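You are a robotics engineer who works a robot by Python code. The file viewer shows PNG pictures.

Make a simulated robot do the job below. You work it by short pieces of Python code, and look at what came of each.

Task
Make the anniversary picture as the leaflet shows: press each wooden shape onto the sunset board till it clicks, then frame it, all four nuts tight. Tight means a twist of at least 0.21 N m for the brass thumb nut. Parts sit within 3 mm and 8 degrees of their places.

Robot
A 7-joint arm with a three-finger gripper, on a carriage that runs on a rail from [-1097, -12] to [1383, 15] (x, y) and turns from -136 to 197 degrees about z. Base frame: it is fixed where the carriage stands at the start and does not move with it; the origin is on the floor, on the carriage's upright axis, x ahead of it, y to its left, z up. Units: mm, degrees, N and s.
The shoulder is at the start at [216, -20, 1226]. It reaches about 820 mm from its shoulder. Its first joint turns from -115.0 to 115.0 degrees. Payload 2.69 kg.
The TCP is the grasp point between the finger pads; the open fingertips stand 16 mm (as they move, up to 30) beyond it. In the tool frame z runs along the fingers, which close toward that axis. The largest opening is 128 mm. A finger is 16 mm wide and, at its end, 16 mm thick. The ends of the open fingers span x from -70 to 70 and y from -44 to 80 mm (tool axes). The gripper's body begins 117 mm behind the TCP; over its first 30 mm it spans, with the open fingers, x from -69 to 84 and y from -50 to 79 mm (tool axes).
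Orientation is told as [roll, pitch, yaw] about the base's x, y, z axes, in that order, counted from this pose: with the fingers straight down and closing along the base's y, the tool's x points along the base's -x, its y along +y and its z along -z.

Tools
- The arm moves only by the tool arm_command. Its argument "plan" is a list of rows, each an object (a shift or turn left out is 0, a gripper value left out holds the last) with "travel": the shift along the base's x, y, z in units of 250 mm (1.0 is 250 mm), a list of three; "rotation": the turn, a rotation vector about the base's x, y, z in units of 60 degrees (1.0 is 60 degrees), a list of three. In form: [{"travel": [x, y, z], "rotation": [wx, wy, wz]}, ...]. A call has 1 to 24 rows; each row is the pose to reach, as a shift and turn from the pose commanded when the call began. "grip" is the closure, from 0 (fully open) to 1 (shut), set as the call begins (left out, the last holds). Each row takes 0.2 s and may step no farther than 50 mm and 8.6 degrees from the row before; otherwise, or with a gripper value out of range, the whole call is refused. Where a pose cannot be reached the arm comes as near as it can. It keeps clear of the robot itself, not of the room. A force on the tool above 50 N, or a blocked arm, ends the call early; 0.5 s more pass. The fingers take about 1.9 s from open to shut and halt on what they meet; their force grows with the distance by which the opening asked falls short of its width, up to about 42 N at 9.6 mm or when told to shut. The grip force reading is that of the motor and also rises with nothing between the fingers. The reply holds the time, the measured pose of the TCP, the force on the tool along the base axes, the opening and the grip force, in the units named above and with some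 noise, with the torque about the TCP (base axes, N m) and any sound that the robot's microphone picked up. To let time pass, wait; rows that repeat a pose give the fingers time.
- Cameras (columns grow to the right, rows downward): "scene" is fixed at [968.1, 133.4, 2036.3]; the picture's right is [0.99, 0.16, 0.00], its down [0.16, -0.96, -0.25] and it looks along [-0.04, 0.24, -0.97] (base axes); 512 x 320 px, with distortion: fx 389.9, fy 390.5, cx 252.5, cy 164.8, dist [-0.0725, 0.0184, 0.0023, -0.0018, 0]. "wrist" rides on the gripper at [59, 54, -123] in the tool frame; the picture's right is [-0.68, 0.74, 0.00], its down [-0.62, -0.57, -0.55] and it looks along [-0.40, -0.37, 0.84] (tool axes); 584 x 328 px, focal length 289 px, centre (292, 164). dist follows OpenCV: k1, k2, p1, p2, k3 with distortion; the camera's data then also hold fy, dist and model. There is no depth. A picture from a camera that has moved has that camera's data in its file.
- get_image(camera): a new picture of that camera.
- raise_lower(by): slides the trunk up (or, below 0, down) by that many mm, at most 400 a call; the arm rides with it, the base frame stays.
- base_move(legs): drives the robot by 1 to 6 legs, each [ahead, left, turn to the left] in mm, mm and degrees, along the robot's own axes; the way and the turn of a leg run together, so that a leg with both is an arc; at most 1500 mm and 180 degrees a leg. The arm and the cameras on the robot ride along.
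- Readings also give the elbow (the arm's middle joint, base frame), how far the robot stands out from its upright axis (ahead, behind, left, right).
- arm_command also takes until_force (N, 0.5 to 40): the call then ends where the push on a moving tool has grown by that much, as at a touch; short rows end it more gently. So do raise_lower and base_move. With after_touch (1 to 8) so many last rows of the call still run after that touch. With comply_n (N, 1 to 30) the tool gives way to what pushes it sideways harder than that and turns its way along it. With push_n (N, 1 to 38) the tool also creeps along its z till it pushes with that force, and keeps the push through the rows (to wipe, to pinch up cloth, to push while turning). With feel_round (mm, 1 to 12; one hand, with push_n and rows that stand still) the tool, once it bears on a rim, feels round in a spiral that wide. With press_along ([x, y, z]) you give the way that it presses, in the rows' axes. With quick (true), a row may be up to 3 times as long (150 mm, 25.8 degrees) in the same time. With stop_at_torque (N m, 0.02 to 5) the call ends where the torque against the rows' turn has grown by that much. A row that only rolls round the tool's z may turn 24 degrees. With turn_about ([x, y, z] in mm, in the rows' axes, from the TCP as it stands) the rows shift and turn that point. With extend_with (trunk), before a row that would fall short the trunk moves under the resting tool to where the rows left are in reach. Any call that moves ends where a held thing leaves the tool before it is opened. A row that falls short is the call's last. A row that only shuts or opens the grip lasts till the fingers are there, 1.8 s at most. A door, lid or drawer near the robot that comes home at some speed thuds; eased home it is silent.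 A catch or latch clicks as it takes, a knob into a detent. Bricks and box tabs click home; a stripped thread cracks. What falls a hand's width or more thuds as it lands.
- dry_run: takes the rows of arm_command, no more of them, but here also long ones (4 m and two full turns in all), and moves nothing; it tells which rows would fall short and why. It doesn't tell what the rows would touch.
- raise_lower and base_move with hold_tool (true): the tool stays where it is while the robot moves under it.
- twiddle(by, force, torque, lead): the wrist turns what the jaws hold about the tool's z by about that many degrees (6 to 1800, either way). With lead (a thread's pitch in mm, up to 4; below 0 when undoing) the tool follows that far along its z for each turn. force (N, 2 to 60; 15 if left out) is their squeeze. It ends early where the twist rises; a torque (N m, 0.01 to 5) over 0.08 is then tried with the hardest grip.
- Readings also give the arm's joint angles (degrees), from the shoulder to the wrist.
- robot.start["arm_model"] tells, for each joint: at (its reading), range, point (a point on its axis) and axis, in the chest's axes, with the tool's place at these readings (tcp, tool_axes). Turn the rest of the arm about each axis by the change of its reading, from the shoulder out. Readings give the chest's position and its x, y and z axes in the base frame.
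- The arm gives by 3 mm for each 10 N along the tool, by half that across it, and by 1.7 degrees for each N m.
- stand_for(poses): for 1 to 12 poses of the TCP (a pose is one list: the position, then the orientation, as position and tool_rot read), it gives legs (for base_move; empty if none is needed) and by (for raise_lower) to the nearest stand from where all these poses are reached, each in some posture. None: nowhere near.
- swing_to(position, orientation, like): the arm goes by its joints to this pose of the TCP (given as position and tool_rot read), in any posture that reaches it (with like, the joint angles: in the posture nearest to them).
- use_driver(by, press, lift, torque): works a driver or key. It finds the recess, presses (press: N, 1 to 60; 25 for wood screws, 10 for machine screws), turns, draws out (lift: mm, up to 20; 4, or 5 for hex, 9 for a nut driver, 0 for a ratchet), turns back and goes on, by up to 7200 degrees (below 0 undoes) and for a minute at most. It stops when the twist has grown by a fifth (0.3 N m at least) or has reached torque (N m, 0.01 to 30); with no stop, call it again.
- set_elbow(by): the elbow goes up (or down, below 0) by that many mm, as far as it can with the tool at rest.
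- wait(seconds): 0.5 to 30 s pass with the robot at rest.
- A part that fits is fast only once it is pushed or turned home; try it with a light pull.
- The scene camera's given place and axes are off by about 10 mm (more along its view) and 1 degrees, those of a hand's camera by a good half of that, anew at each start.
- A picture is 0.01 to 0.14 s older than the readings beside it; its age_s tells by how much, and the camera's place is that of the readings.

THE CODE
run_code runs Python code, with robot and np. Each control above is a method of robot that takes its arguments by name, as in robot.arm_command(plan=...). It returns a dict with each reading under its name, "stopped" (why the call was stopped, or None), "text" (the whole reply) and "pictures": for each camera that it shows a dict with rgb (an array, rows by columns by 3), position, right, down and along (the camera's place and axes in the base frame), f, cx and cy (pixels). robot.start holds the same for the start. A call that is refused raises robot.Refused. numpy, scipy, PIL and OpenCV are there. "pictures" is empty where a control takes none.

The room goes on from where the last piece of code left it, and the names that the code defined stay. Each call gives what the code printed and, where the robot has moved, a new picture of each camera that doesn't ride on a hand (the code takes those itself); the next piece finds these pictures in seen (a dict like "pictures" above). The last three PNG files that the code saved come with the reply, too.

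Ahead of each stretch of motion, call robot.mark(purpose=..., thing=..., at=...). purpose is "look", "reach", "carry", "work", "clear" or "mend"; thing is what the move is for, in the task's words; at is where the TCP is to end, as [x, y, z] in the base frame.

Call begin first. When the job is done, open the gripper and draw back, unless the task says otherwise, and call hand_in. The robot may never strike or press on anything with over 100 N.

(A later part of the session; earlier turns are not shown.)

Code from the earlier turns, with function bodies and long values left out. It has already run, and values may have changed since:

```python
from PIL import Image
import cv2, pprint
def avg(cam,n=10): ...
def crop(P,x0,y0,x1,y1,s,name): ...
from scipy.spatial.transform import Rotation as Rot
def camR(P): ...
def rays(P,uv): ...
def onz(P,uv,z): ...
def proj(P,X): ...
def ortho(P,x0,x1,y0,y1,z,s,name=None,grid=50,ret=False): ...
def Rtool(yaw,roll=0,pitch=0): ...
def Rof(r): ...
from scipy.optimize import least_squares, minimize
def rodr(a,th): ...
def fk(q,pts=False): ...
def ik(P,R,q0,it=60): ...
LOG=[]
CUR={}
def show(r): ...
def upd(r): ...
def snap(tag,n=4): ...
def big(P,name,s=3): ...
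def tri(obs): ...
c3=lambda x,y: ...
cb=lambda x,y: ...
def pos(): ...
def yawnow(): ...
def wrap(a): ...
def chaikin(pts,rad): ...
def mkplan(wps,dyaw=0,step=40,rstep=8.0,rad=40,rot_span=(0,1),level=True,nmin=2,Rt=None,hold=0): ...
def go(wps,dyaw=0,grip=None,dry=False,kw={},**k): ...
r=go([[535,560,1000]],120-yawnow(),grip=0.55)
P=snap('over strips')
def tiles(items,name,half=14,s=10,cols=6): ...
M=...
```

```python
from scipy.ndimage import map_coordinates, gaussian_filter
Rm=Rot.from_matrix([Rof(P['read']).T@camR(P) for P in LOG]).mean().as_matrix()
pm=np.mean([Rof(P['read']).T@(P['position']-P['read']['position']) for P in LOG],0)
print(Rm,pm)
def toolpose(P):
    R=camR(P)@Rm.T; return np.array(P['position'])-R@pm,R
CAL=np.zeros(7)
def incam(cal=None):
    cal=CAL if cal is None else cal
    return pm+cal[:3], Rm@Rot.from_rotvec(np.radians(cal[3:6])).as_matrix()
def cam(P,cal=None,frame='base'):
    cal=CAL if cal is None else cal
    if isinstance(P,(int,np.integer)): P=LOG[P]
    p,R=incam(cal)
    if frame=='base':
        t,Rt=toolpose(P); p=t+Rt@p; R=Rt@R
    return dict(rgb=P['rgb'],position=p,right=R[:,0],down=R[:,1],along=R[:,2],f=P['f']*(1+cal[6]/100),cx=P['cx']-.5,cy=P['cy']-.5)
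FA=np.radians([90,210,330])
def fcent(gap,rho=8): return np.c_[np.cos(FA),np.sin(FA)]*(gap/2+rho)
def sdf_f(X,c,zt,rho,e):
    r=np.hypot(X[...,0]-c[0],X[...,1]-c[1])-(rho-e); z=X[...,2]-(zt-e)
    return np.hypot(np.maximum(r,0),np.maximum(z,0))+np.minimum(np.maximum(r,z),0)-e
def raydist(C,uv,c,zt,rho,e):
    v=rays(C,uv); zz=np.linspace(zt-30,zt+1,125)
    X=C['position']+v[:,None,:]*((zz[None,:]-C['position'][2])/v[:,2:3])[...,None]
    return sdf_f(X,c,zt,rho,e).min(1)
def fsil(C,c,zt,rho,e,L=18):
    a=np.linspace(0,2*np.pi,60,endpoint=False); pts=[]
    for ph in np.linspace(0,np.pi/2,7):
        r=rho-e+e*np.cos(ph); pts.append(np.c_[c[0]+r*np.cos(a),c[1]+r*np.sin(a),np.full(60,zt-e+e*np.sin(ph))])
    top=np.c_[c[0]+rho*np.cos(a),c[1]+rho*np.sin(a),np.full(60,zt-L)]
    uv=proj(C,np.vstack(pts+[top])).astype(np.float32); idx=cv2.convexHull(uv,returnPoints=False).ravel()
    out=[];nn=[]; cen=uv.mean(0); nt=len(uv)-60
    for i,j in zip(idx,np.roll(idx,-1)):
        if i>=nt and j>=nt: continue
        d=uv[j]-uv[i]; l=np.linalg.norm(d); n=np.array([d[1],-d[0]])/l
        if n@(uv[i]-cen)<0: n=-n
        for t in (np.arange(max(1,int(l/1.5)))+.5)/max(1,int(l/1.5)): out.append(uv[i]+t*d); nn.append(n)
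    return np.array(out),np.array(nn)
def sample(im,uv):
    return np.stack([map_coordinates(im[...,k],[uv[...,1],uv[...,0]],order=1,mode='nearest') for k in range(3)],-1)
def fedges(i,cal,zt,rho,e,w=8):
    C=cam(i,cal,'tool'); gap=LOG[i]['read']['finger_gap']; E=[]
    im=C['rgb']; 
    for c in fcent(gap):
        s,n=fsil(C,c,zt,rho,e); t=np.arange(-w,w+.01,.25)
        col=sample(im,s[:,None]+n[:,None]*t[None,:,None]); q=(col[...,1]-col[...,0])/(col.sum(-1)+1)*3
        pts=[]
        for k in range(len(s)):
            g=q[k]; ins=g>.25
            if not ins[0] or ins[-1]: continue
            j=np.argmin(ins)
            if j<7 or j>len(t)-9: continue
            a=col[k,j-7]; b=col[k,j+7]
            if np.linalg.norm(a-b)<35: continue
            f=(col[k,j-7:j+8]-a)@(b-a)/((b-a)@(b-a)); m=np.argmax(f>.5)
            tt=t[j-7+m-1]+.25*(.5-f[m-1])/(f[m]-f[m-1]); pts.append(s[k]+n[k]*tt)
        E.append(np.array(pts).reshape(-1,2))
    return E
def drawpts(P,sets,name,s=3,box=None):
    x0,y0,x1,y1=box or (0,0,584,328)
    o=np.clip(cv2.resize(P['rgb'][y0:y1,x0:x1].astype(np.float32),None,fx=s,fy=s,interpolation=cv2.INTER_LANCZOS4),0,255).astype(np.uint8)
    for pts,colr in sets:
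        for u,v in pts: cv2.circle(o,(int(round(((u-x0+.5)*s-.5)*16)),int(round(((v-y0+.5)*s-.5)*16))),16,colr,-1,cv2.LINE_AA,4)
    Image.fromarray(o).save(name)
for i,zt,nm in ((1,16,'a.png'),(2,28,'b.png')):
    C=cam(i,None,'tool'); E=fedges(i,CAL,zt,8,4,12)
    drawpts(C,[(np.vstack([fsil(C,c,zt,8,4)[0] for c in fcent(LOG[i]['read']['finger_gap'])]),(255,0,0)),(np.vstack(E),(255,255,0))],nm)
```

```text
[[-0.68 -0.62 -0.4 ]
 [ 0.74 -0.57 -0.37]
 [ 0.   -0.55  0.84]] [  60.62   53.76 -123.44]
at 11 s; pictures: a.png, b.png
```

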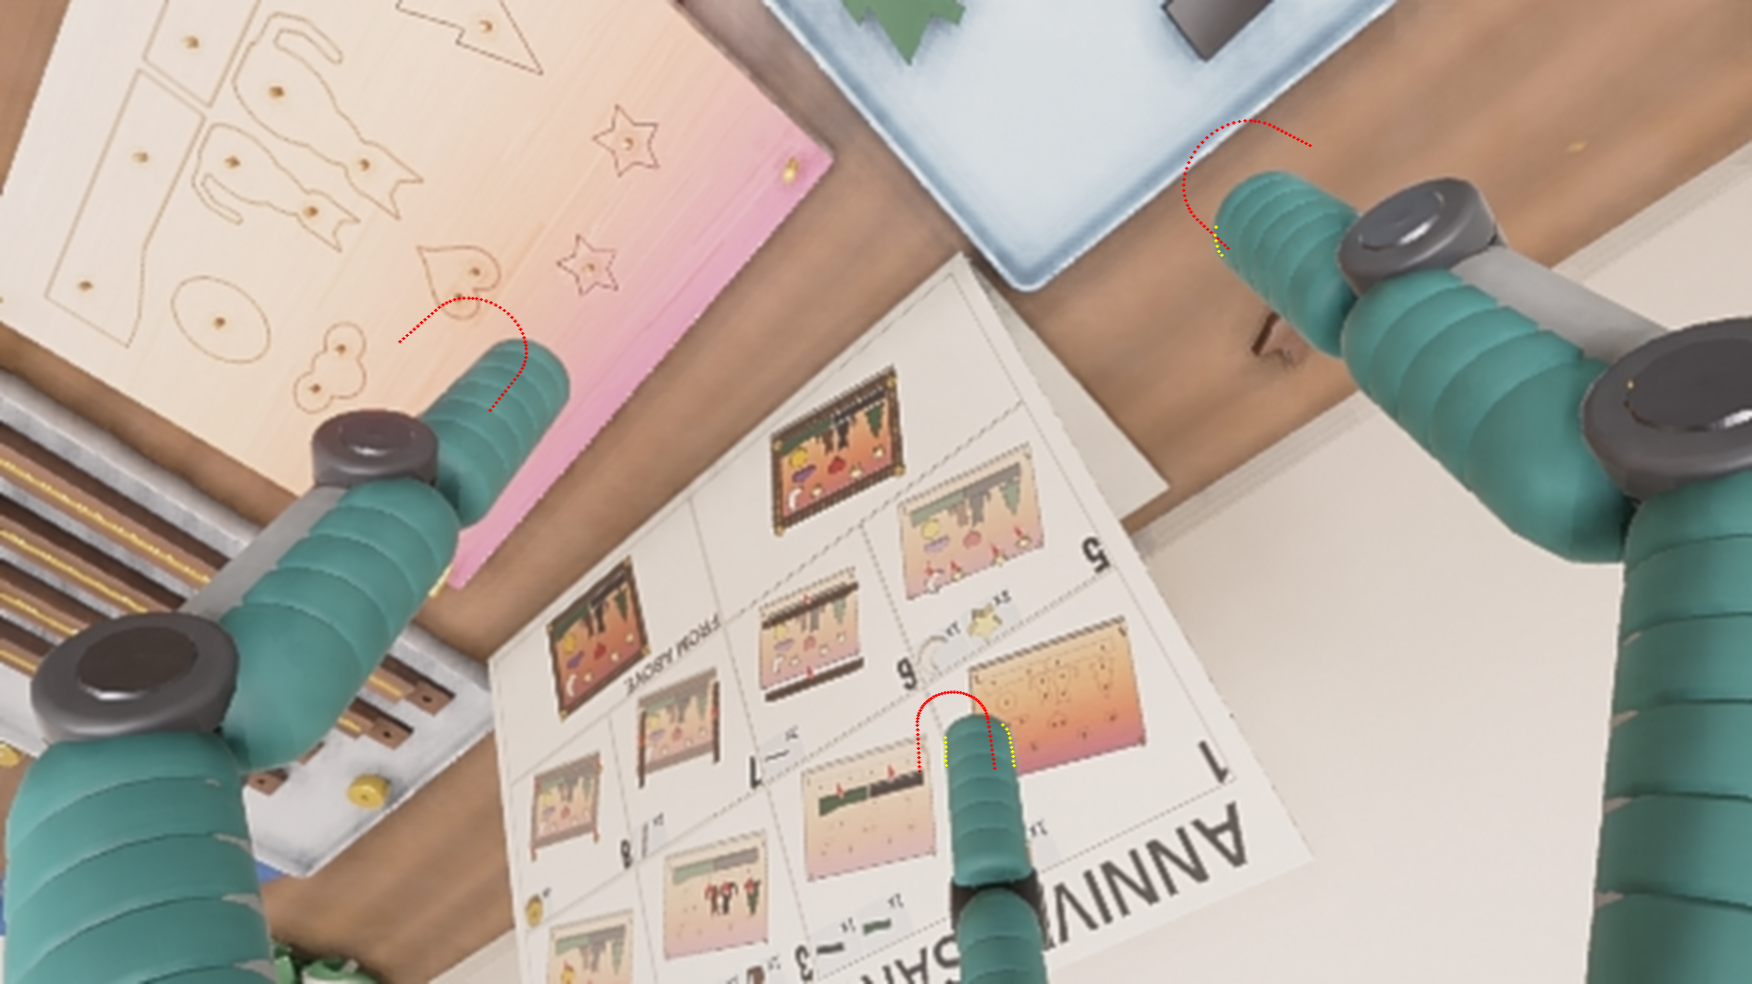

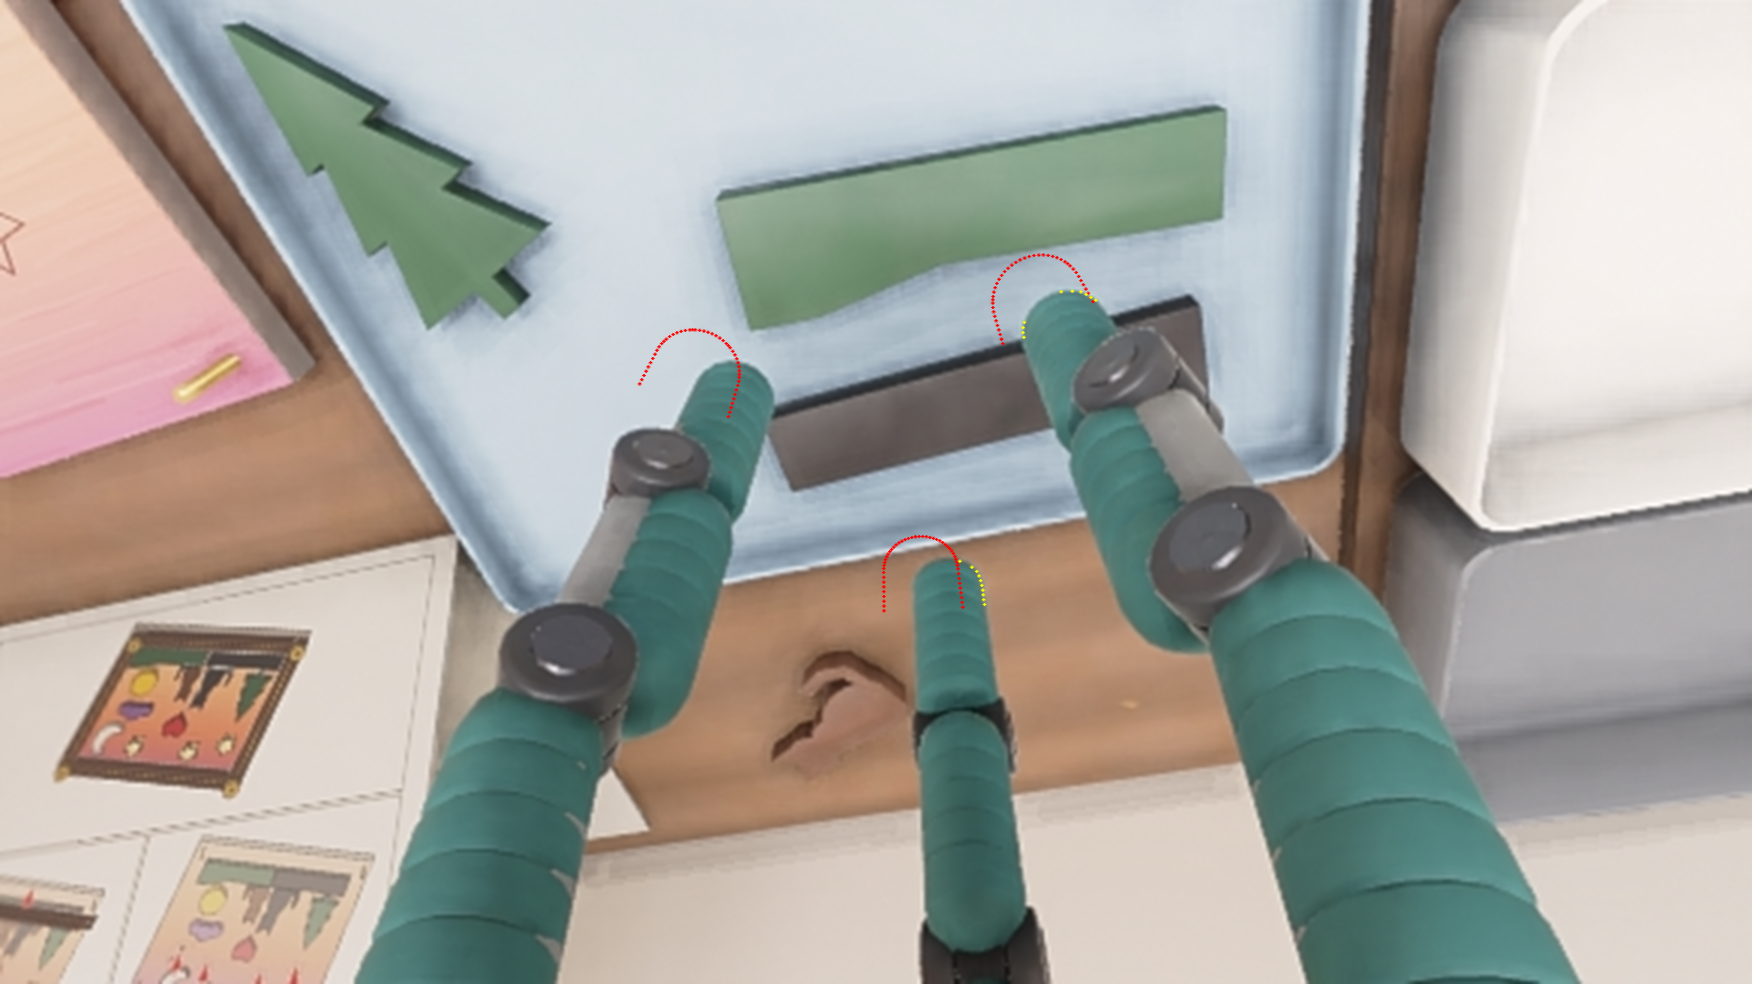

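```python
M={'bTL':{1:(277.2,52.5),2:(97.6,127.2)},'leaf':{1:(319.8,83.0),2:(151.5,177.3)},'tree1':{1:(302.7,21.5),2:(142.3,109.7)},'trunk':{1:(319.2,8),2:(167.3,106)},
'bs':{1:(402,19.8),2:(263.9,163.4)},'speck':{1:(525.3,48.7),2:(376.2,234.3)},'lbase':{1:(389.7,162),2:(216.7,276.4)}}
tipm={1:[(c3(1277,230)),c3(978,745),c3(520,385)],2:[c3(1068,332),c3(948,590),c3(733,400)]}
def res0(x):
    cal=np.r_[x[:6],0]; out=[]
    for i,zt in ((1,16),(2,x[6])):
        C=cam(i,cal,'tool'); c=fcent(LOG[i]['read']['finger_gap'])
        out.append((proj(C,np.c_[c,np.full(3,zt-4)])-tipm[i]).ravel())
    return np.r_[np.concatenate(out),x[:3]/5,x[3:6]/.5]
x=least_squares(res0,np.r_[np.zeros(6),28]).x; print(x,res0(x))
cal=np.r_[x[:6],0]; zt2=x[6]; rho,e=8,4; zt1=16
for it in range(3):
    E={1:fedges(1,cal,zt1,rho,e,7),2:fedges(2,cal,zt2,rho,e,7)}
    def res1(x):
        cal=np.r_[x[:6],0]; out=[]
        for i,zt in ((1,x[9]),(2,x[6])):
            C=cam(i,cal,'tool')
            for c,pts in zip(fcent(LOG[i]['read']['finger_gap'],x[10]),E[i]):
                if len(pts): out.append(raydist(C,pts,c,zt,x[7],x[8])/.3/2)
        for k,d in M.items():
            obs=[(cam(i,cal),uv) for i,uv in d.items()]; X=tri(obs)[0]
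            out+= [(proj(C,X)[0]-uv)/.4 for C,uv in obs]
        return np.r_[np.concatenate(out),x[:3]/5,x[3:6]/.5,(x[9]-16)/.5,(x[10]-8)/1]
    s=least_squares(res1,np.r_[cal[:6],zt2,rho,e,zt1,8],loss='soft_l1',diff_step=1e-4,x_scale=1); x=s.x
    cal=np.r_[x[:6],0]; zt2,rho,e,zt1=x[6:10]; print(x,np.sqrt(np.mean(s.fun**2)),len(s.fun)); print(np.sqrt(np.diag(np.linalg.inv(s.jac.T@s.jac))))
CAL=cal
for k,d in M.items(): print(k,tri([(cam(i),uv) for i,uv in d.items()]))
for i,zt,nm in ((1,zt1,'a.png'),(2,zt2,'b.png')):
    C=cam(i,None,'tool')
    drawpts(C,[(np.vstack([fsil(C,c,zt,rho,e)[0] for c in fcent(LOG[i]['read']['finger_gap'],x[10])]),(255,0,0)),(np.vstack(E[i]),(255,255,0))],nm,s=5,box=(130,40,460,290))
```

```text
[ 9.78  0.36  2.15 -0.29 -0.02 -0.21 30.94] [-0.55 -0.77  0.05  0.86 -0.04 -0.18  0.1   0.49 -0.12 -0.19  0.55 -0.07  1.96  0.07  0.43 -0.58 -0.04 -0.43]
[ 8.14  2.55  0.99 -0.26 -0.79 -0.12 29.93  7.6   2.72 15.99  8.17] 0.33895259083265156 315
[0.39 0.41 1.25 0.14 0.12 0.05 0.58 0.06 1.27 0.5  0.19]
[ 8.1   2.6   0.68 -0.24 -0.81 -0.12 29.97  7.62  3.08 15.99  8.19] 0.33811125143833093 322
[0.39 0.41 1.3  0.13 0.12 0.05 0.58 0.06 1.37 0.5  0.19]
[ 8.14  2.62  0.82 -0.25 -0.8  -0.12 29.95  7.61  2.85 15.99  8.2 ] 0.339118275158086 320
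[0.38 0.41 1.22 0.13 0.12 0.05 0.58 0.06 1.27 0.5  0.19]
bTL (array([740.  , 551.19, 866.74]), [array([0.3, 0.2]), array([-0.4, -0.4])])
leaf (array([725.22, 625.74, 856.42]), [array([-0.2, -0.1]), array([0.2, 0.2])])
tree1 (array([688.89, 545.44, 864.03]), [array([0., 0.]), array([-0., -0.])])
trunk (array([663.06, 547.4 , 864.83]), [array([-0.2, -0.1]), array([0.2, 0.2])])
bs (array([591.81, 630.6 , 863.93]), [array([0., 0.]), array([-0., -0.])])
speck (array([479.57, 784.87, 847.24]), [array([-0.1,  0. ]), array([0.1, 0.1])])
lbase (array([723.63, 822.  , 850.22]), [array([0.2, 0.1]), array([-0.1, -0.1])])
at 11 s; pictures: a.png, b.png
```

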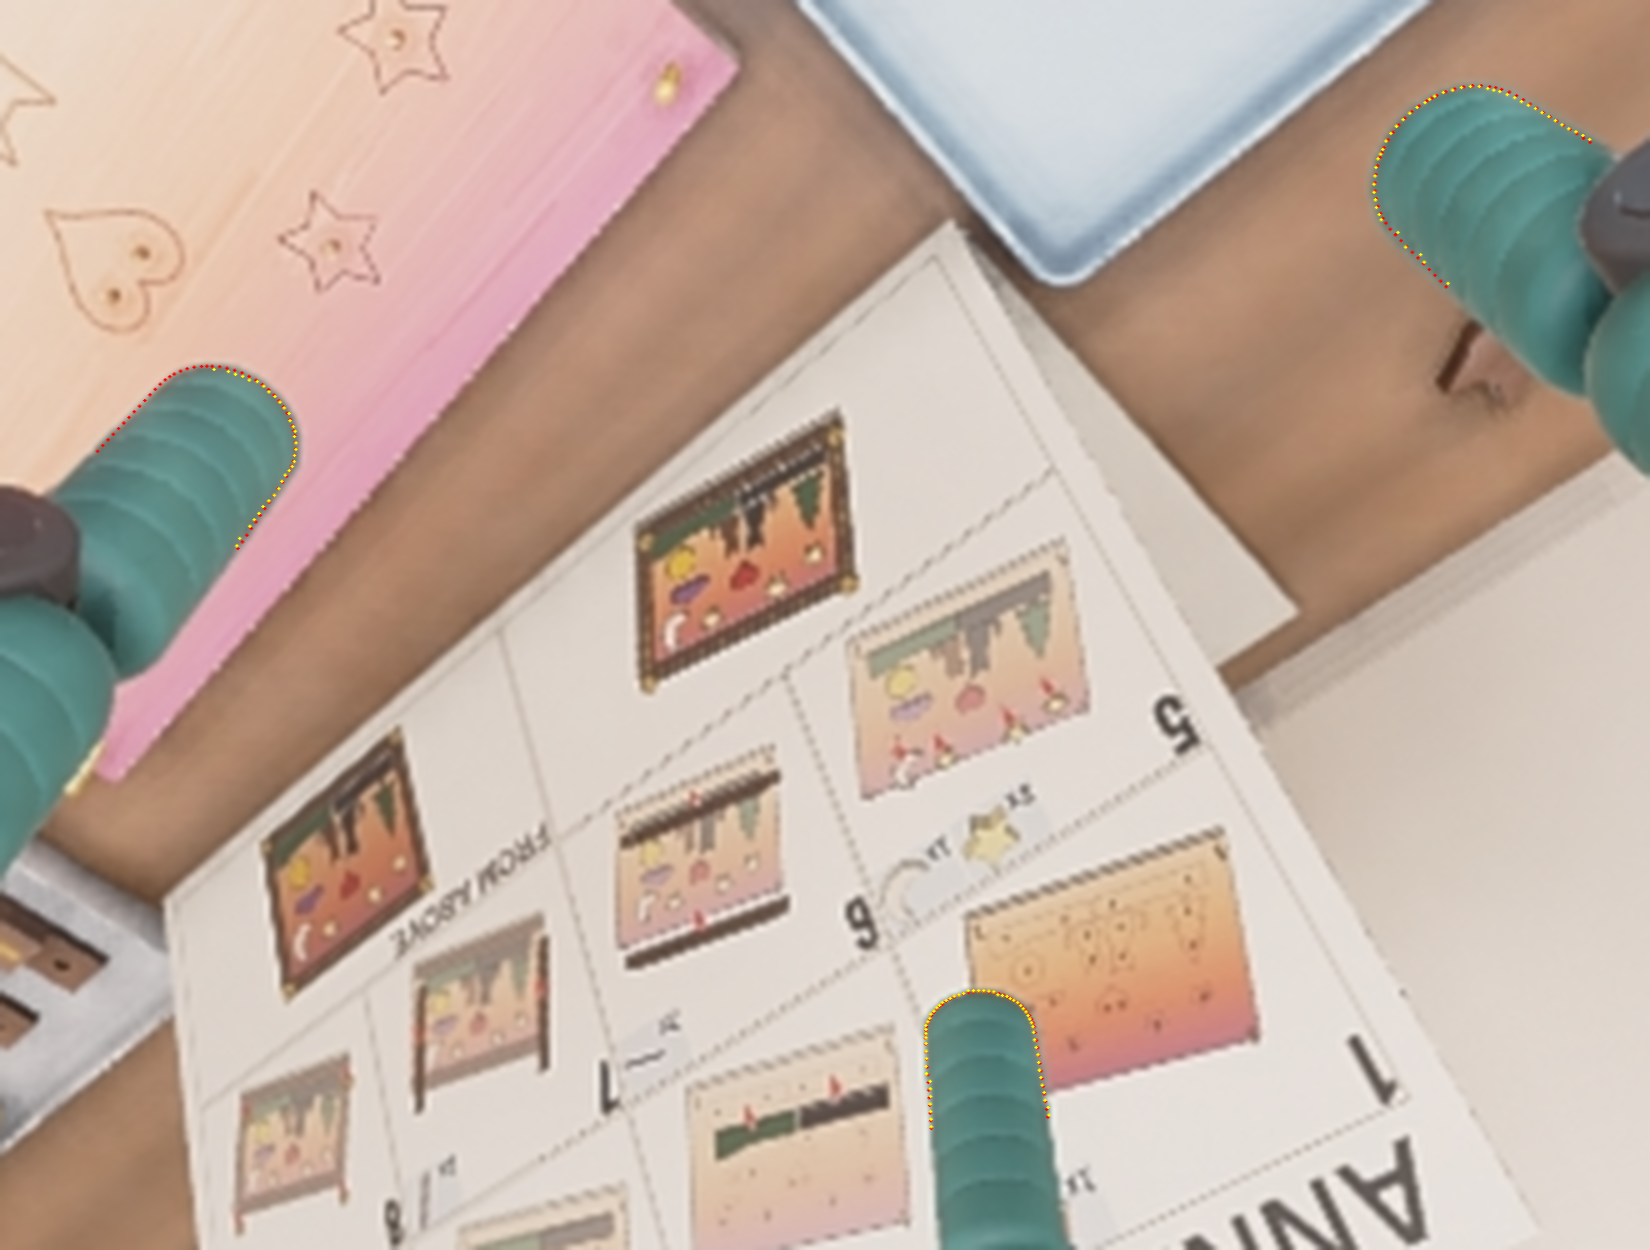

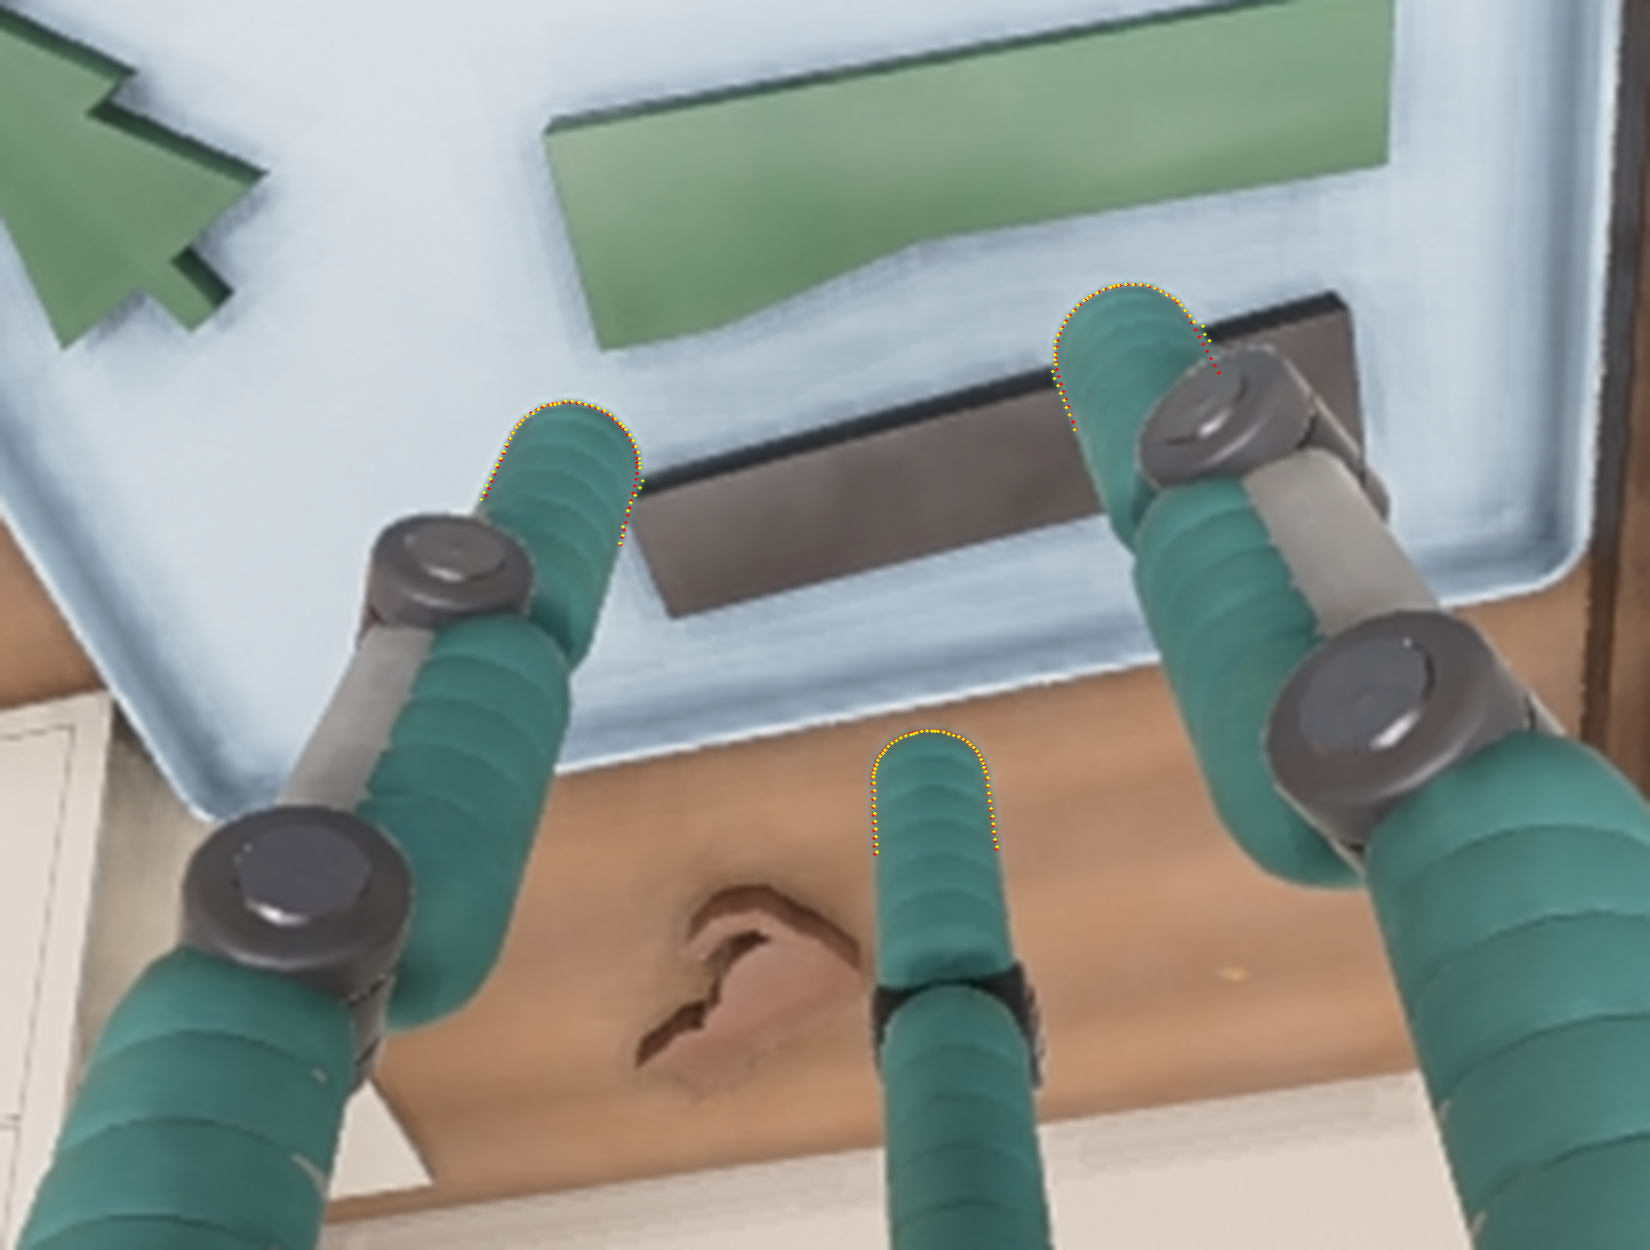

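```python
RHO=8.0
def ztip(gap):
    return float(np.interp(gap,ZG,ZT))
ZG=[0,20,40,57.6,80,100,128.2]; ZT=[27,29,30,29.95,28,24,16]
def fmask(i,pad=2):
    P=LOG[i]; C=cam(i,None,'tool'); gap=P['read']['finger_gap']; zt=ztip(gap); m=np.zeros((328,584),np.uint8)
    a=np.linspace(0,2*np.pi,24,endpoint=False); cs=np.c_[np.cos(a),np.sin(a)]
    for ang in FA:
        d=np.array([np.cos(ang),np.sin(ang)]); r=gap/2+8.2
        segs=[((r,zt-1,8),(r,zt-40,8.5)),((r+5,zt-36,14),(r+5,zt-52,15)),((r+5,zt-52,15),(.5*r+.5*42+6,zt-95,16)),((.5*r+.5*42+6,zt-95,16),(44,-95,14))]
        for s in segs:
            pts=np.vstack([np.c_[d*rr+cs*rad,np.full(24,z)] for rr,z,rad in s])
            uv=np.clip(proj(C,pts),-3000,3000); cv2.fillConvexPoly(m,cv2.convexHull(np.round(uv).astype(np.int32)),1)
    im=P['rgb']; teal=((im[...,2]-im[...,0]>18)&(im[...,1]-im[...,0]>25)&(im[...,0]<130)&(im[...,1]>=im[...,2]-4)).astype(np.uint8)
    teal=cv2.morphologyEx(teal,cv2.MORPH_OPEN,np.ones((5,5),np.uint8))
    return cv2.dilate(m|teal,cv2.getStructuringElement(cv2.MORPH_ELLIPSE,(2*pad+1,2*pad+1)))>0
def R2(a): a=np.radians(a); return np.array([[np.cos(a),-np.sin(a)],[np.sin(a),np.cos(a)]])
def place(poly,pose): return poly@R2(pose[2]).T+pose[:2]
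def area(p): return .5*np.sum(p[:,0]*np.roll(p[:,1],-1)-p[:,1]*np.roll(p[:,0],-1))
def ccw(p): p=np.array(p,float); return p if area(p)>0 else p[::-1].copy()
def resamp(poly,ds=1.5,margin=.8):
    pts=[];nn=[];ix=[]
    for k,(a,b) in enumerate(zip(poly,np.roll(poly,-1,0))):
        l=np.linalg.norm(b-a)
        if l<1e-6: continue
        n=max(1,int(round(l/ds))); d=(b-a)/l
        for t in (np.arange(n)+.5)/n:
            if l>4 and min(t,1-t)*l<margin: continue
            pts.append(a+t*(b-a)); nn.append([d[1],-d[0]]); ix.append((k,t))
    return np.array(pts),np.array(nn),np.array(ix)
def findedge(im,uv,n,w,minc=6,line=False):
    t=np.arange(-w-1.5,w+1.51,.25); tg=np.c_[-n[:,1],n[:,0]]
    col=sum(sample(im,uv[:,None]+n[:,None]*t[None,:,None]+tg[:,None]*o) for o in (-.7,0,.7))/3
    from scipy.ndimage import gaussian_filter1d as g1
    if line:
        lum=col[...,1]*.5+col[...,2]*.5; g=g1(lum,3.2,axis=1,order=2)*16*2.5
    else: g=np.linalg.norm(g1(col,2.2,axis=1,order=1),axis=2)*4
    sc=g*np.exp(-.5*(t/(w*1.0))**2); sc[:,np.abs(t)>w]=-1
    pk=np.zeros_like(g,bool); pk[:,1:-1]=(g[:,1:-1]>=g[:,:-2])&(g[:,1:-1]>=g[:,2:]); sc[~pk]=-1
    j=np.clip(sc.argmax(1),1,len(t)-2); k=np.arange(len(j)); a,b,c=g[k,j-1],g[k,j],g[k,j+1]
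    off=t[j]+.25*.5*(a-c)/np.minimum(a-2*b+c,-1e-6)
    return off,(b>minc)&(sc[k,j]>0),b
def okpix(i,uv,mask=None):
    m=fmask(i) if mask is None else mask
    ok=(uv[:,0]>4)&(uv[:,0]<579)&(uv[:,1]>4)&(uv[:,1]<323)
    u=np.clip(np.round(uv).astype(int),0,[583,327]); return ok&~m[u[:,1],u[:,0]]
def part3d(x,p2,dz):
    # x: x,y,theta,ztop,tiltx,tilty
    R=Rot.from_rotvec(np.radians([x[4],x[5],0])).as_matrix()@Rot.from_euler('z',x[2],degrees=True).as_matrix()
    return np.c_[p2,-dz*np.ones(len(p2))]@R.T+[x[0],x[1],x[3]]
def partedges(i,poly,x,th,w,bottom=True,mask=None,minc=6,cal=None):
    C=cam(i,cal); p,n,ix=resamp(poly); out=[]; m=fmask(i) if mask is None else mask
    top=proj(C,part3d(x,poly,0)).astype(np.float32)
    X=part3d(x,p,0); N=part3d(x,p+n,0)-X; facing=((C['position']-X)*N).sum(1)>0
    ut=proj(C,X); ub=proj(C,part3d(x,p,th))
    for dz in ((0,1) if bottom else (0,)):
        X=part3d(x,p,dz*th); uv=proj(C,X); tg=proj(C,part3d(x,p+np.c_[-n[:,1],n[:,0]],dz*th))-uv
        nn=np.c_[tg[:,1],-tg[:,0]]; nn/=np.linalg.norm(nn,axis=1,keepdims=True)
        sep=np.abs(((ub-ut)*nn).sum(1)); ok=okpix(i,uv,m)&(~facing|(sep>3.0))
        if dz: ok&=facing&np.array([cv2.pointPolygonTest(top,(float(a),float(b)),True)<-2 for a,b in uv])
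        off,good,st=findedge(C['rgb'],uv,nn,w,minc)
        if w>1.6:
            o2,g2,_=findedge(C['rgb'],uv,nn,1.6,minc); sel=facing&(sep<2*w); off=np.where(sel,o2,off); good=np.where(sel,g2,good)
        ok&=good
        out.append(dict(p=p[ok],n=n[ok],ix=ix[ok],dz=dz,uv=(uv+nn*off[:,None])[ok],nn=nn[ok],facing=facing[ok]))
    return out
def fitpart(views,poly,x0,th,free=(0,1,2),ws=(6,3,1.6,1.6),bottom=True,minc=6,freeth=False,name=None,verbose=True):
    x=np.array(list(x0)+[0]*(6-len(x0)),float); free=list(free); ms={i:fmask(i) for i in views}; Cs={i:cam(i) for i in views}
    for w in ws:
        E={i:partedges(i,poly,x,th,w,bottom,ms[i],minc) for i in views}
        def res(y):
            xx=x.copy(); xx[free]=y[:len(free)]; t=y[-1] if freeth else th
            return np.concatenate([((proj(Cs[i],part3d(xx,e['p'],e['dz']*t))-e['uv'])*e['nn']).sum(1) for i in views for e in E[i] if len(e['p'])])
        s=least_squares(res,np.r_[x[free],[th] if freeth else []],loss='cauchy',f_scale=max(.5,w/4)); x[free]=s.x[:len(free)]
        if freeth: th=s.x[-1]
    if verbose: print('fit',x,'th %.2f'%th,'n',len(s.fun),'med %.2f'%np.median(np.abs(s.fun)),'sd',np.sqrt(np.diag(np.linalg.pinv(s.jac.T@s.jac)))*.5)
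    if name: showfit(views[-1],poly,x,th,name,E[views[-1]])
    return x,th,E
def showfit(i,poly,x,th,name,E=None,extra=[],pad=25):
    C=cam(i); p,_,_=resamp(poly,1.0,0); uv=proj(C,part3d(x,p,0)); ub=proj(C,part3d(x,p,th))
    allp=np.vstack([uv,ub]+[e for e,_ in extra]); a=np.clip(allp.min(0)-pad,0,[584,328]).astype(int); b=np.clip(allp.max(0)+pad,0,[584,328]).astype(int)
    s=int(max(2,min(9,1400//(b[0]-a[0]),1000//(b[1]-a[1]))))
    drawpts(C,[(ub[::2],(0,0,255)),(uv,(255,0,0))]+([(e['uv'],(255,255,0)) for e in E] if E else [])+extra,name,s=s,box=(a[0],a[1],b[0],b[1]))
C=cam(2)
bs=onz(C,[c3(793,490),c3(769,420),c3(1199,304)],864)[:,:2]; print(bs,np.linalg.norm(bs[1]-bs[0]),np.linalg.norm(bs[2]-bs[1]))
gs=onz(C,[c3(717,199),c3(1226,112),c3(1223,217),c3(940,266),c3(822,316),c3(752,331)],864)[:,:2]; print(gs)
o=LOG[2]['rgb'].copy(); o[fmask(2)]*=.6; big(dict(rgb=o),'a.png',2)
ortho(cam(1),730,1110,290,600,866,4,'b.png',grid=20)
```

```text
[[591.53 630.11]
 [591.6  600.96]
 [448.81 591.07]] 29.15015520789711 143.1280850040695
[[584.97 527.05]
 [440.06 536.09]
 [441.23 565.28]
 [525.06 561.29]
 [564.35 568.88]
 [587.46 568.82]]
at 11 s; pictures: a.png, b.png
```

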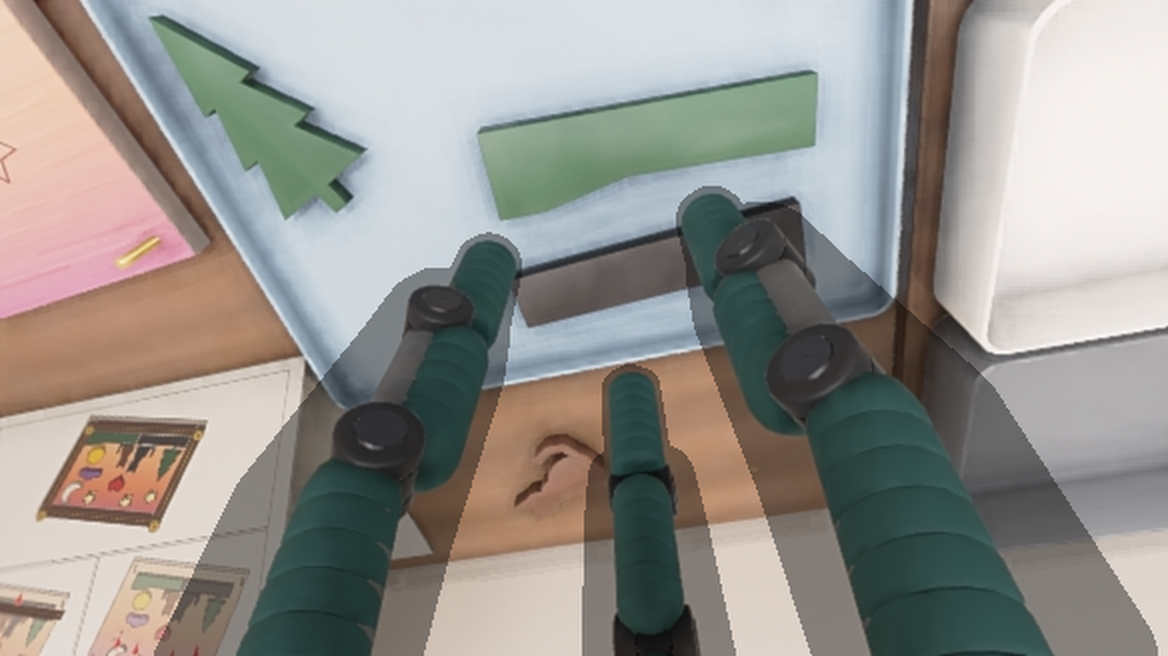

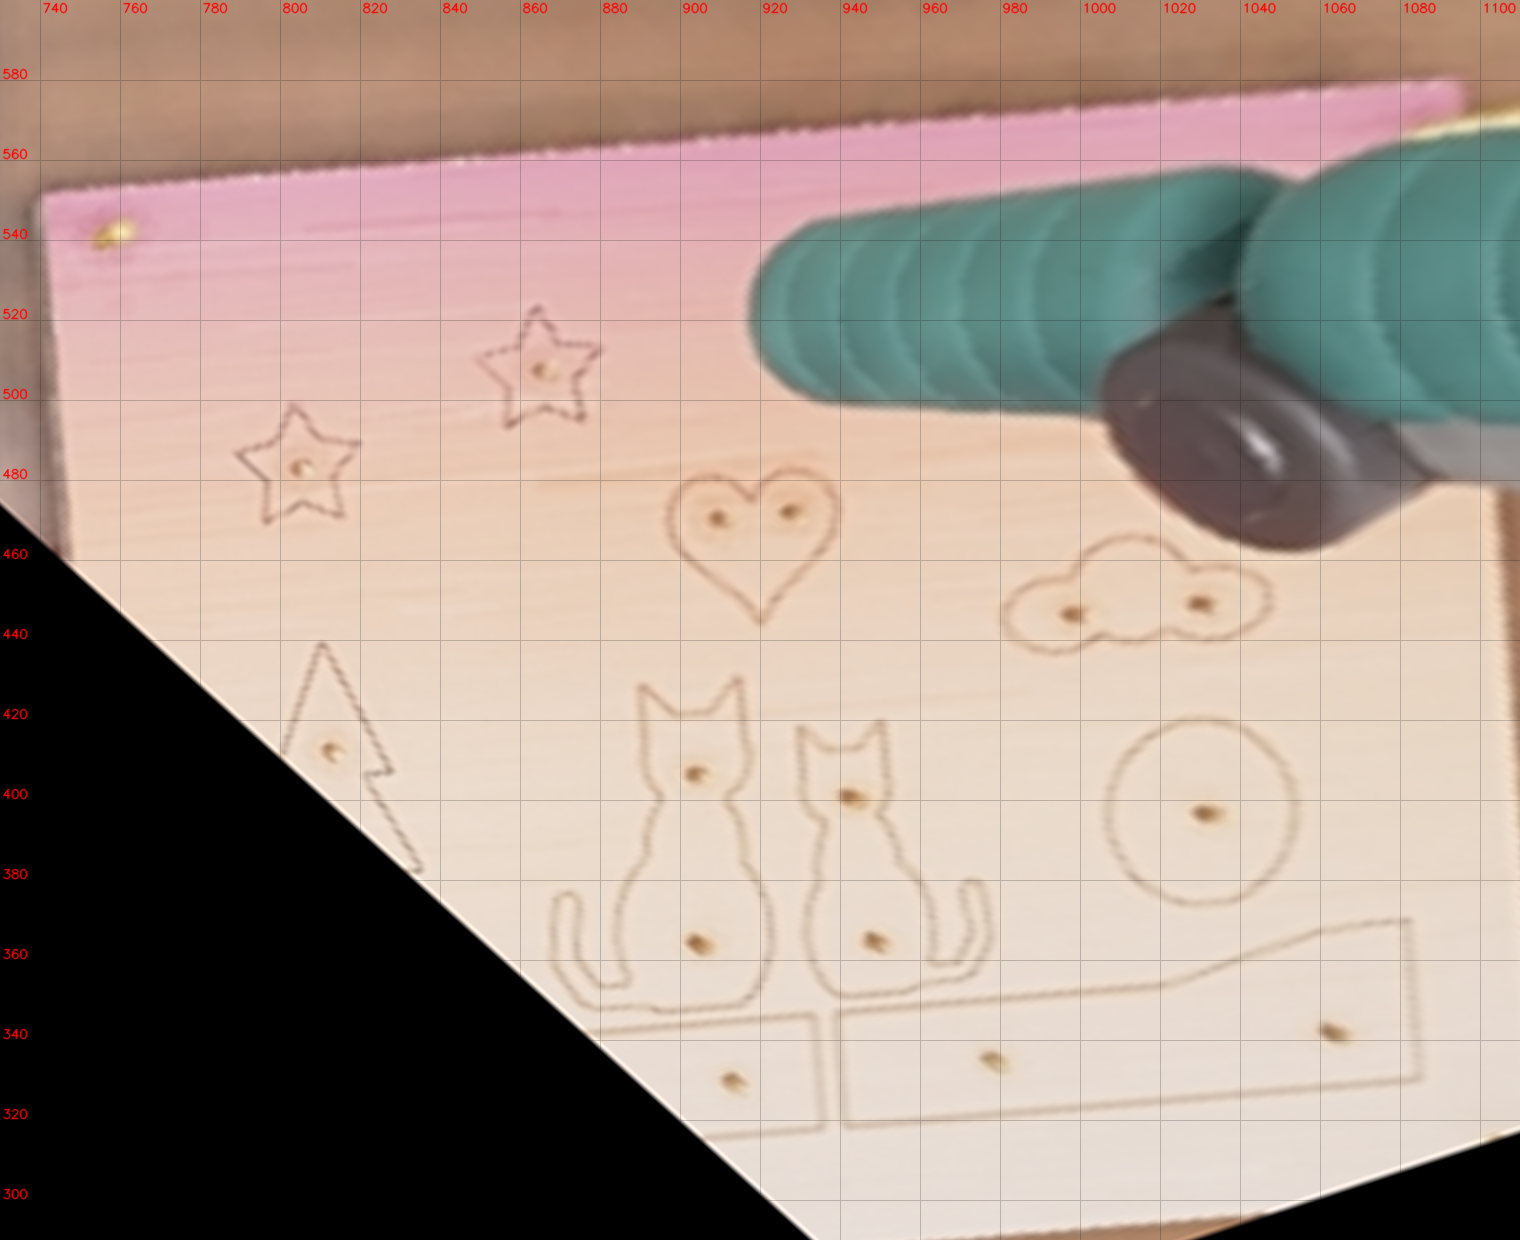

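```python
def fmask(i,pad=2):
    P=LOG[i]; C=cam(i,None,'tool'); gap=P['read']['finger_gap']; zt=ztip(gap); m=np.zeros((328,584),np.uint8)
    a=np.linspace(0,2*np.pi,24,endpoint=False); cs=np.c_[np.cos(a),np.sin(a)]
    for ang in FA:
        d=np.array([np.cos(ang),np.sin(ang)]); r=gap/2+8.2
        segs=[((r,zt-1,7.8),(r,zt-36,8.2)),((r+5,zt-36,10),(r+5,zt-44,10.5)),((r+4,zt-44,9),(.62*r+.38*48+6,zt-74,11)),((.62*r+.38*48+4,zt-74,10),(50,-90,10))]
        for s in segs:
            pts=np.vstack([np.c_[d*rr+cs*rad,np.full(24,z)] for rr,z,rad in s])
            uv=np.clip(proj(C,pts),-3000,3000); cv2.fillConvexPoly(m,cv2.convexHull(np.round(uv).astype(np.int32)),1)
    im=P['rgb']; teal=((im[...,2]-im[...,0]>18)&(im[...,1]-im[...,0]>25)&(im[...,0]<130)&(im[...,1]>=im[...,2]-4)).astype(np.uint8)
    teal=cv2.morphologyEx(teal,cv2.MORPH_OPEN,np.ones((5,5),np.uint8))
    return cv2.dilate(m|teal,cv2.getStructuringElement(cv2.MORPH_ELLIPSE,(2*pad+1,2*pad+1)))>0
POLY={}
POLY['black']=ccw([[-71.6,-14.5],[71.6,-14.5],[71.6,14.5],[-71.6,14.5]])
x,th,E=fitpart([1,2],POLY['black'],[519.2,610.6,3.9,864],10,free=(0,1,2),freeth=True)
tgt=np.array(x[:2])+R2(x[2])@[0,-7.0]
r=go([[tgt[0],tgt[1],919]],120+x[2]-yawnow(),step=30)
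P=snap('above black')
x,th,E=fitpart([1,2,3],POLY['black'],x,th,free=(0,1,2,3),freeth=True,name='b.png')
o=LOG[3]['rgb'].copy(); o[fmask(3)]*=.75; big(dict(rgb=o),'a.png',3)
```

```text
fit [518.92 610.72   3.85 864.     0.     0.  ] th 10.42 n 225 med 0.33 sd [0.13 0.11 0.09 0.3 ]
t=12.2 pos [518.5, 604.5, 919.8] rot [0.0, -0.1, 123.8] F [-1.0, -0.3, -0.8] M [0.0, -0.01, -0.02] gap 57.6 gf 0.2 q [-7.4, -10.5, 54.8, 95.1, -9.1, 34.8, -23.9]  
   >> joints allow a turn about the tool's z of: [210.0, -150.0]
snap 3 above black [ 507.92  523.08 1042.47] [0.68 0.51 0.04]
fit [521.53 609.02   3.64 868.5    0.     0.  ] th 10.73 n 357 med 0.16 sd [0.08 0.13 0.06 0.21 0.19]
at 12 s; pictures: scene, b.png, a.png
```

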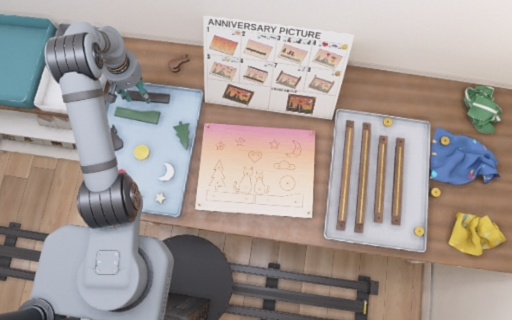

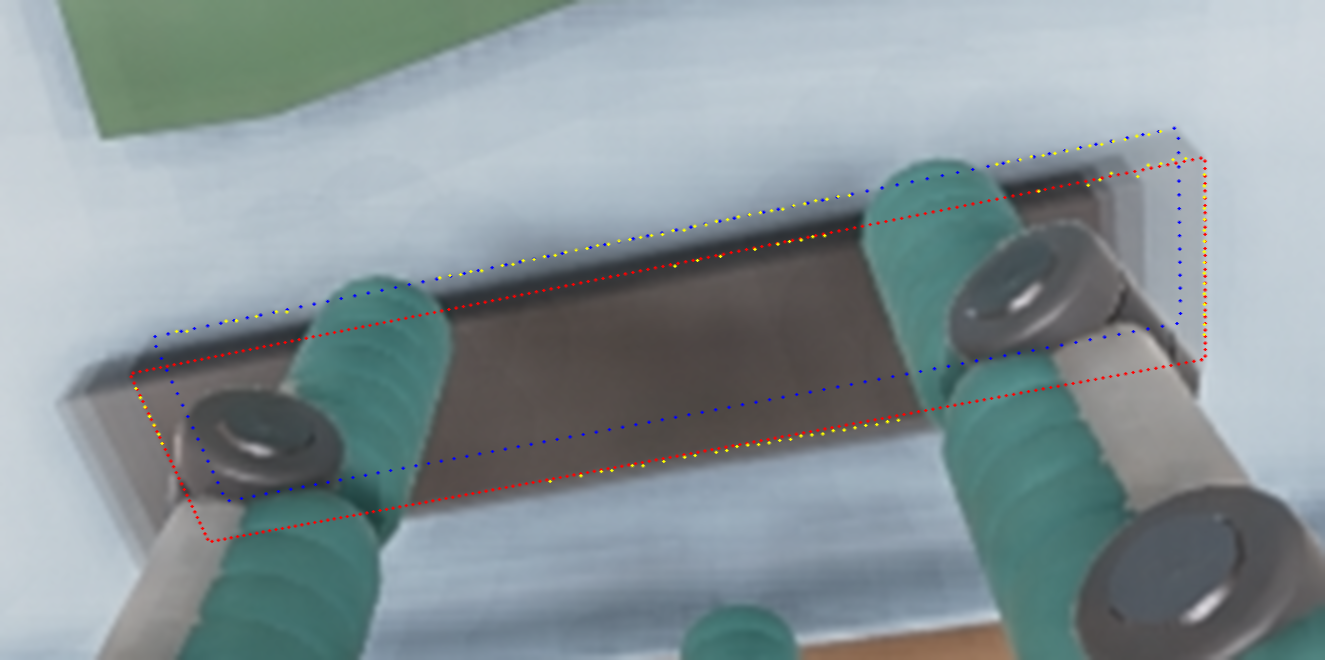

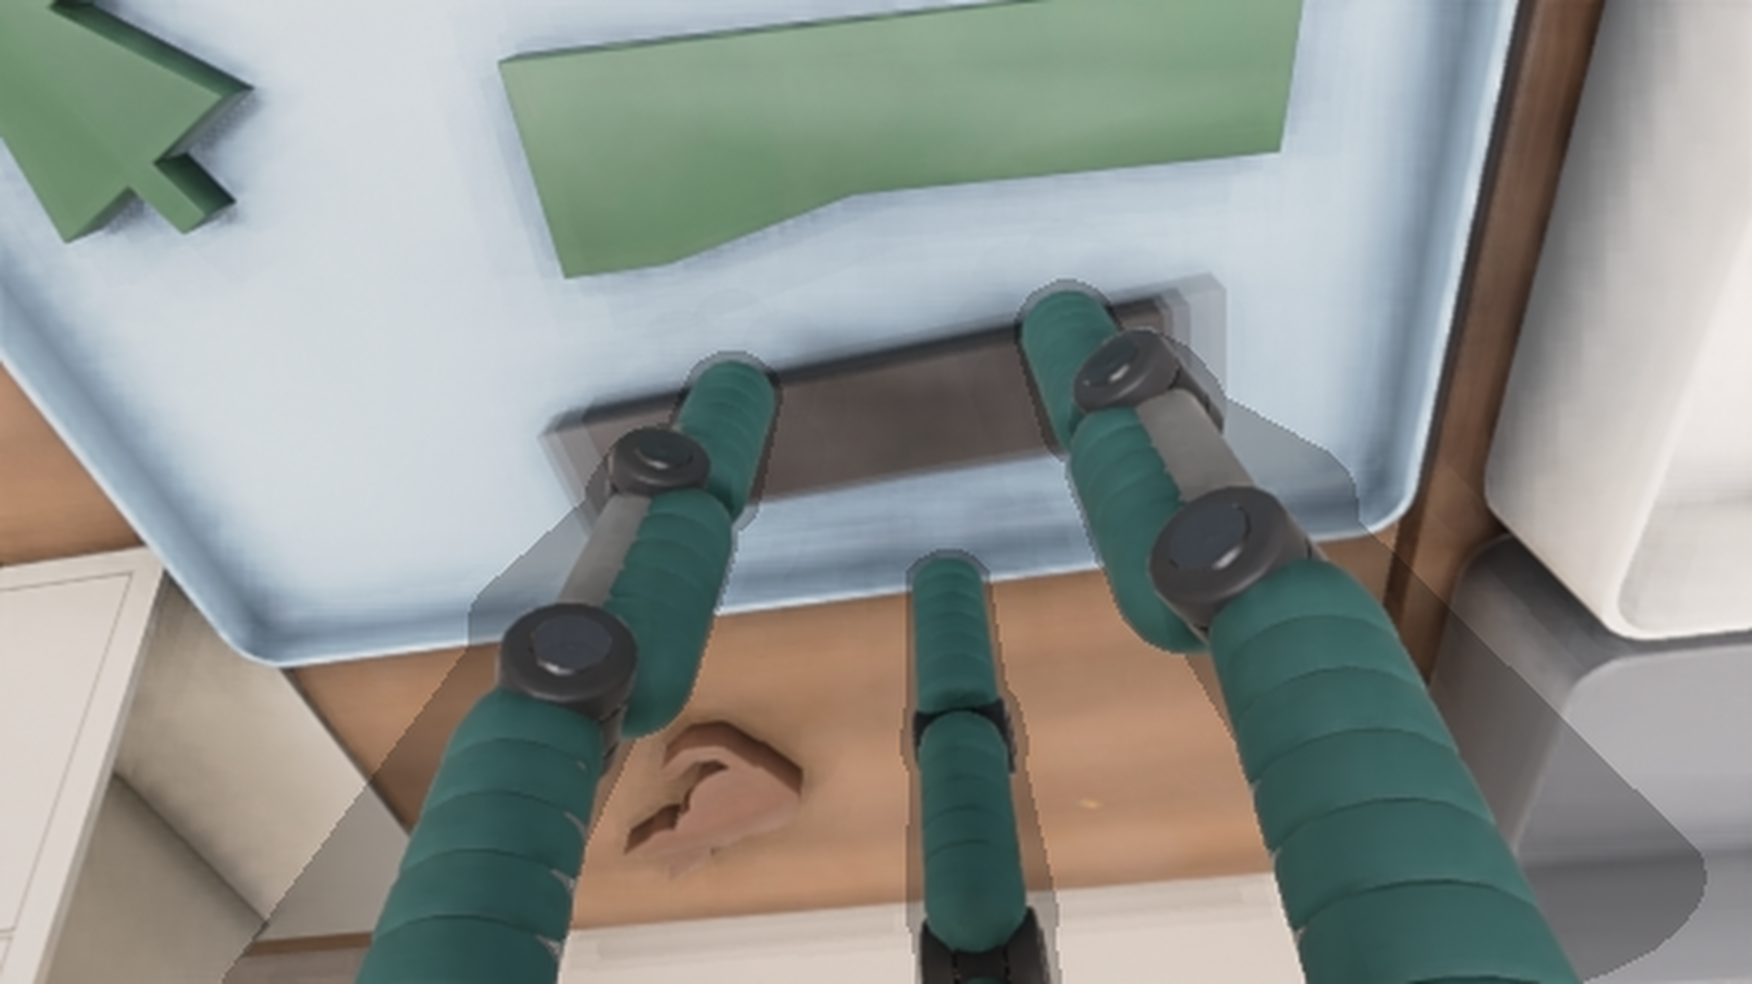

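```python
ims=[]
for k in range(4):
    r=robot.get_image(camera='wrist'); P=r['pictures']['wrist']; print(r['text'],r.get('taken'),P['position'],P['age_s']); ims.append(P['rgb'][40:220,140:450])
Image.fromarray(np.vstack([np.hstack(ims[:2]),np.hstack(ims[2:])])).resize((310*2*3,180*2*3),Image.LANCZOS).save('a.png')
S=avg('scene',4); crop(S,75,45,215,225,6,'b.png')
```

```text
taken  [ 509.1  522.2 1042.4] 0.02
taken  [ 509.1  522.2 1042.4] 0.02
taken  [ 509.1  522.2 1042.4] 0.02
taken  [ 509.1  522.2 1042.4] 0.02
at 13 s; pictures: a.png, b.png
```

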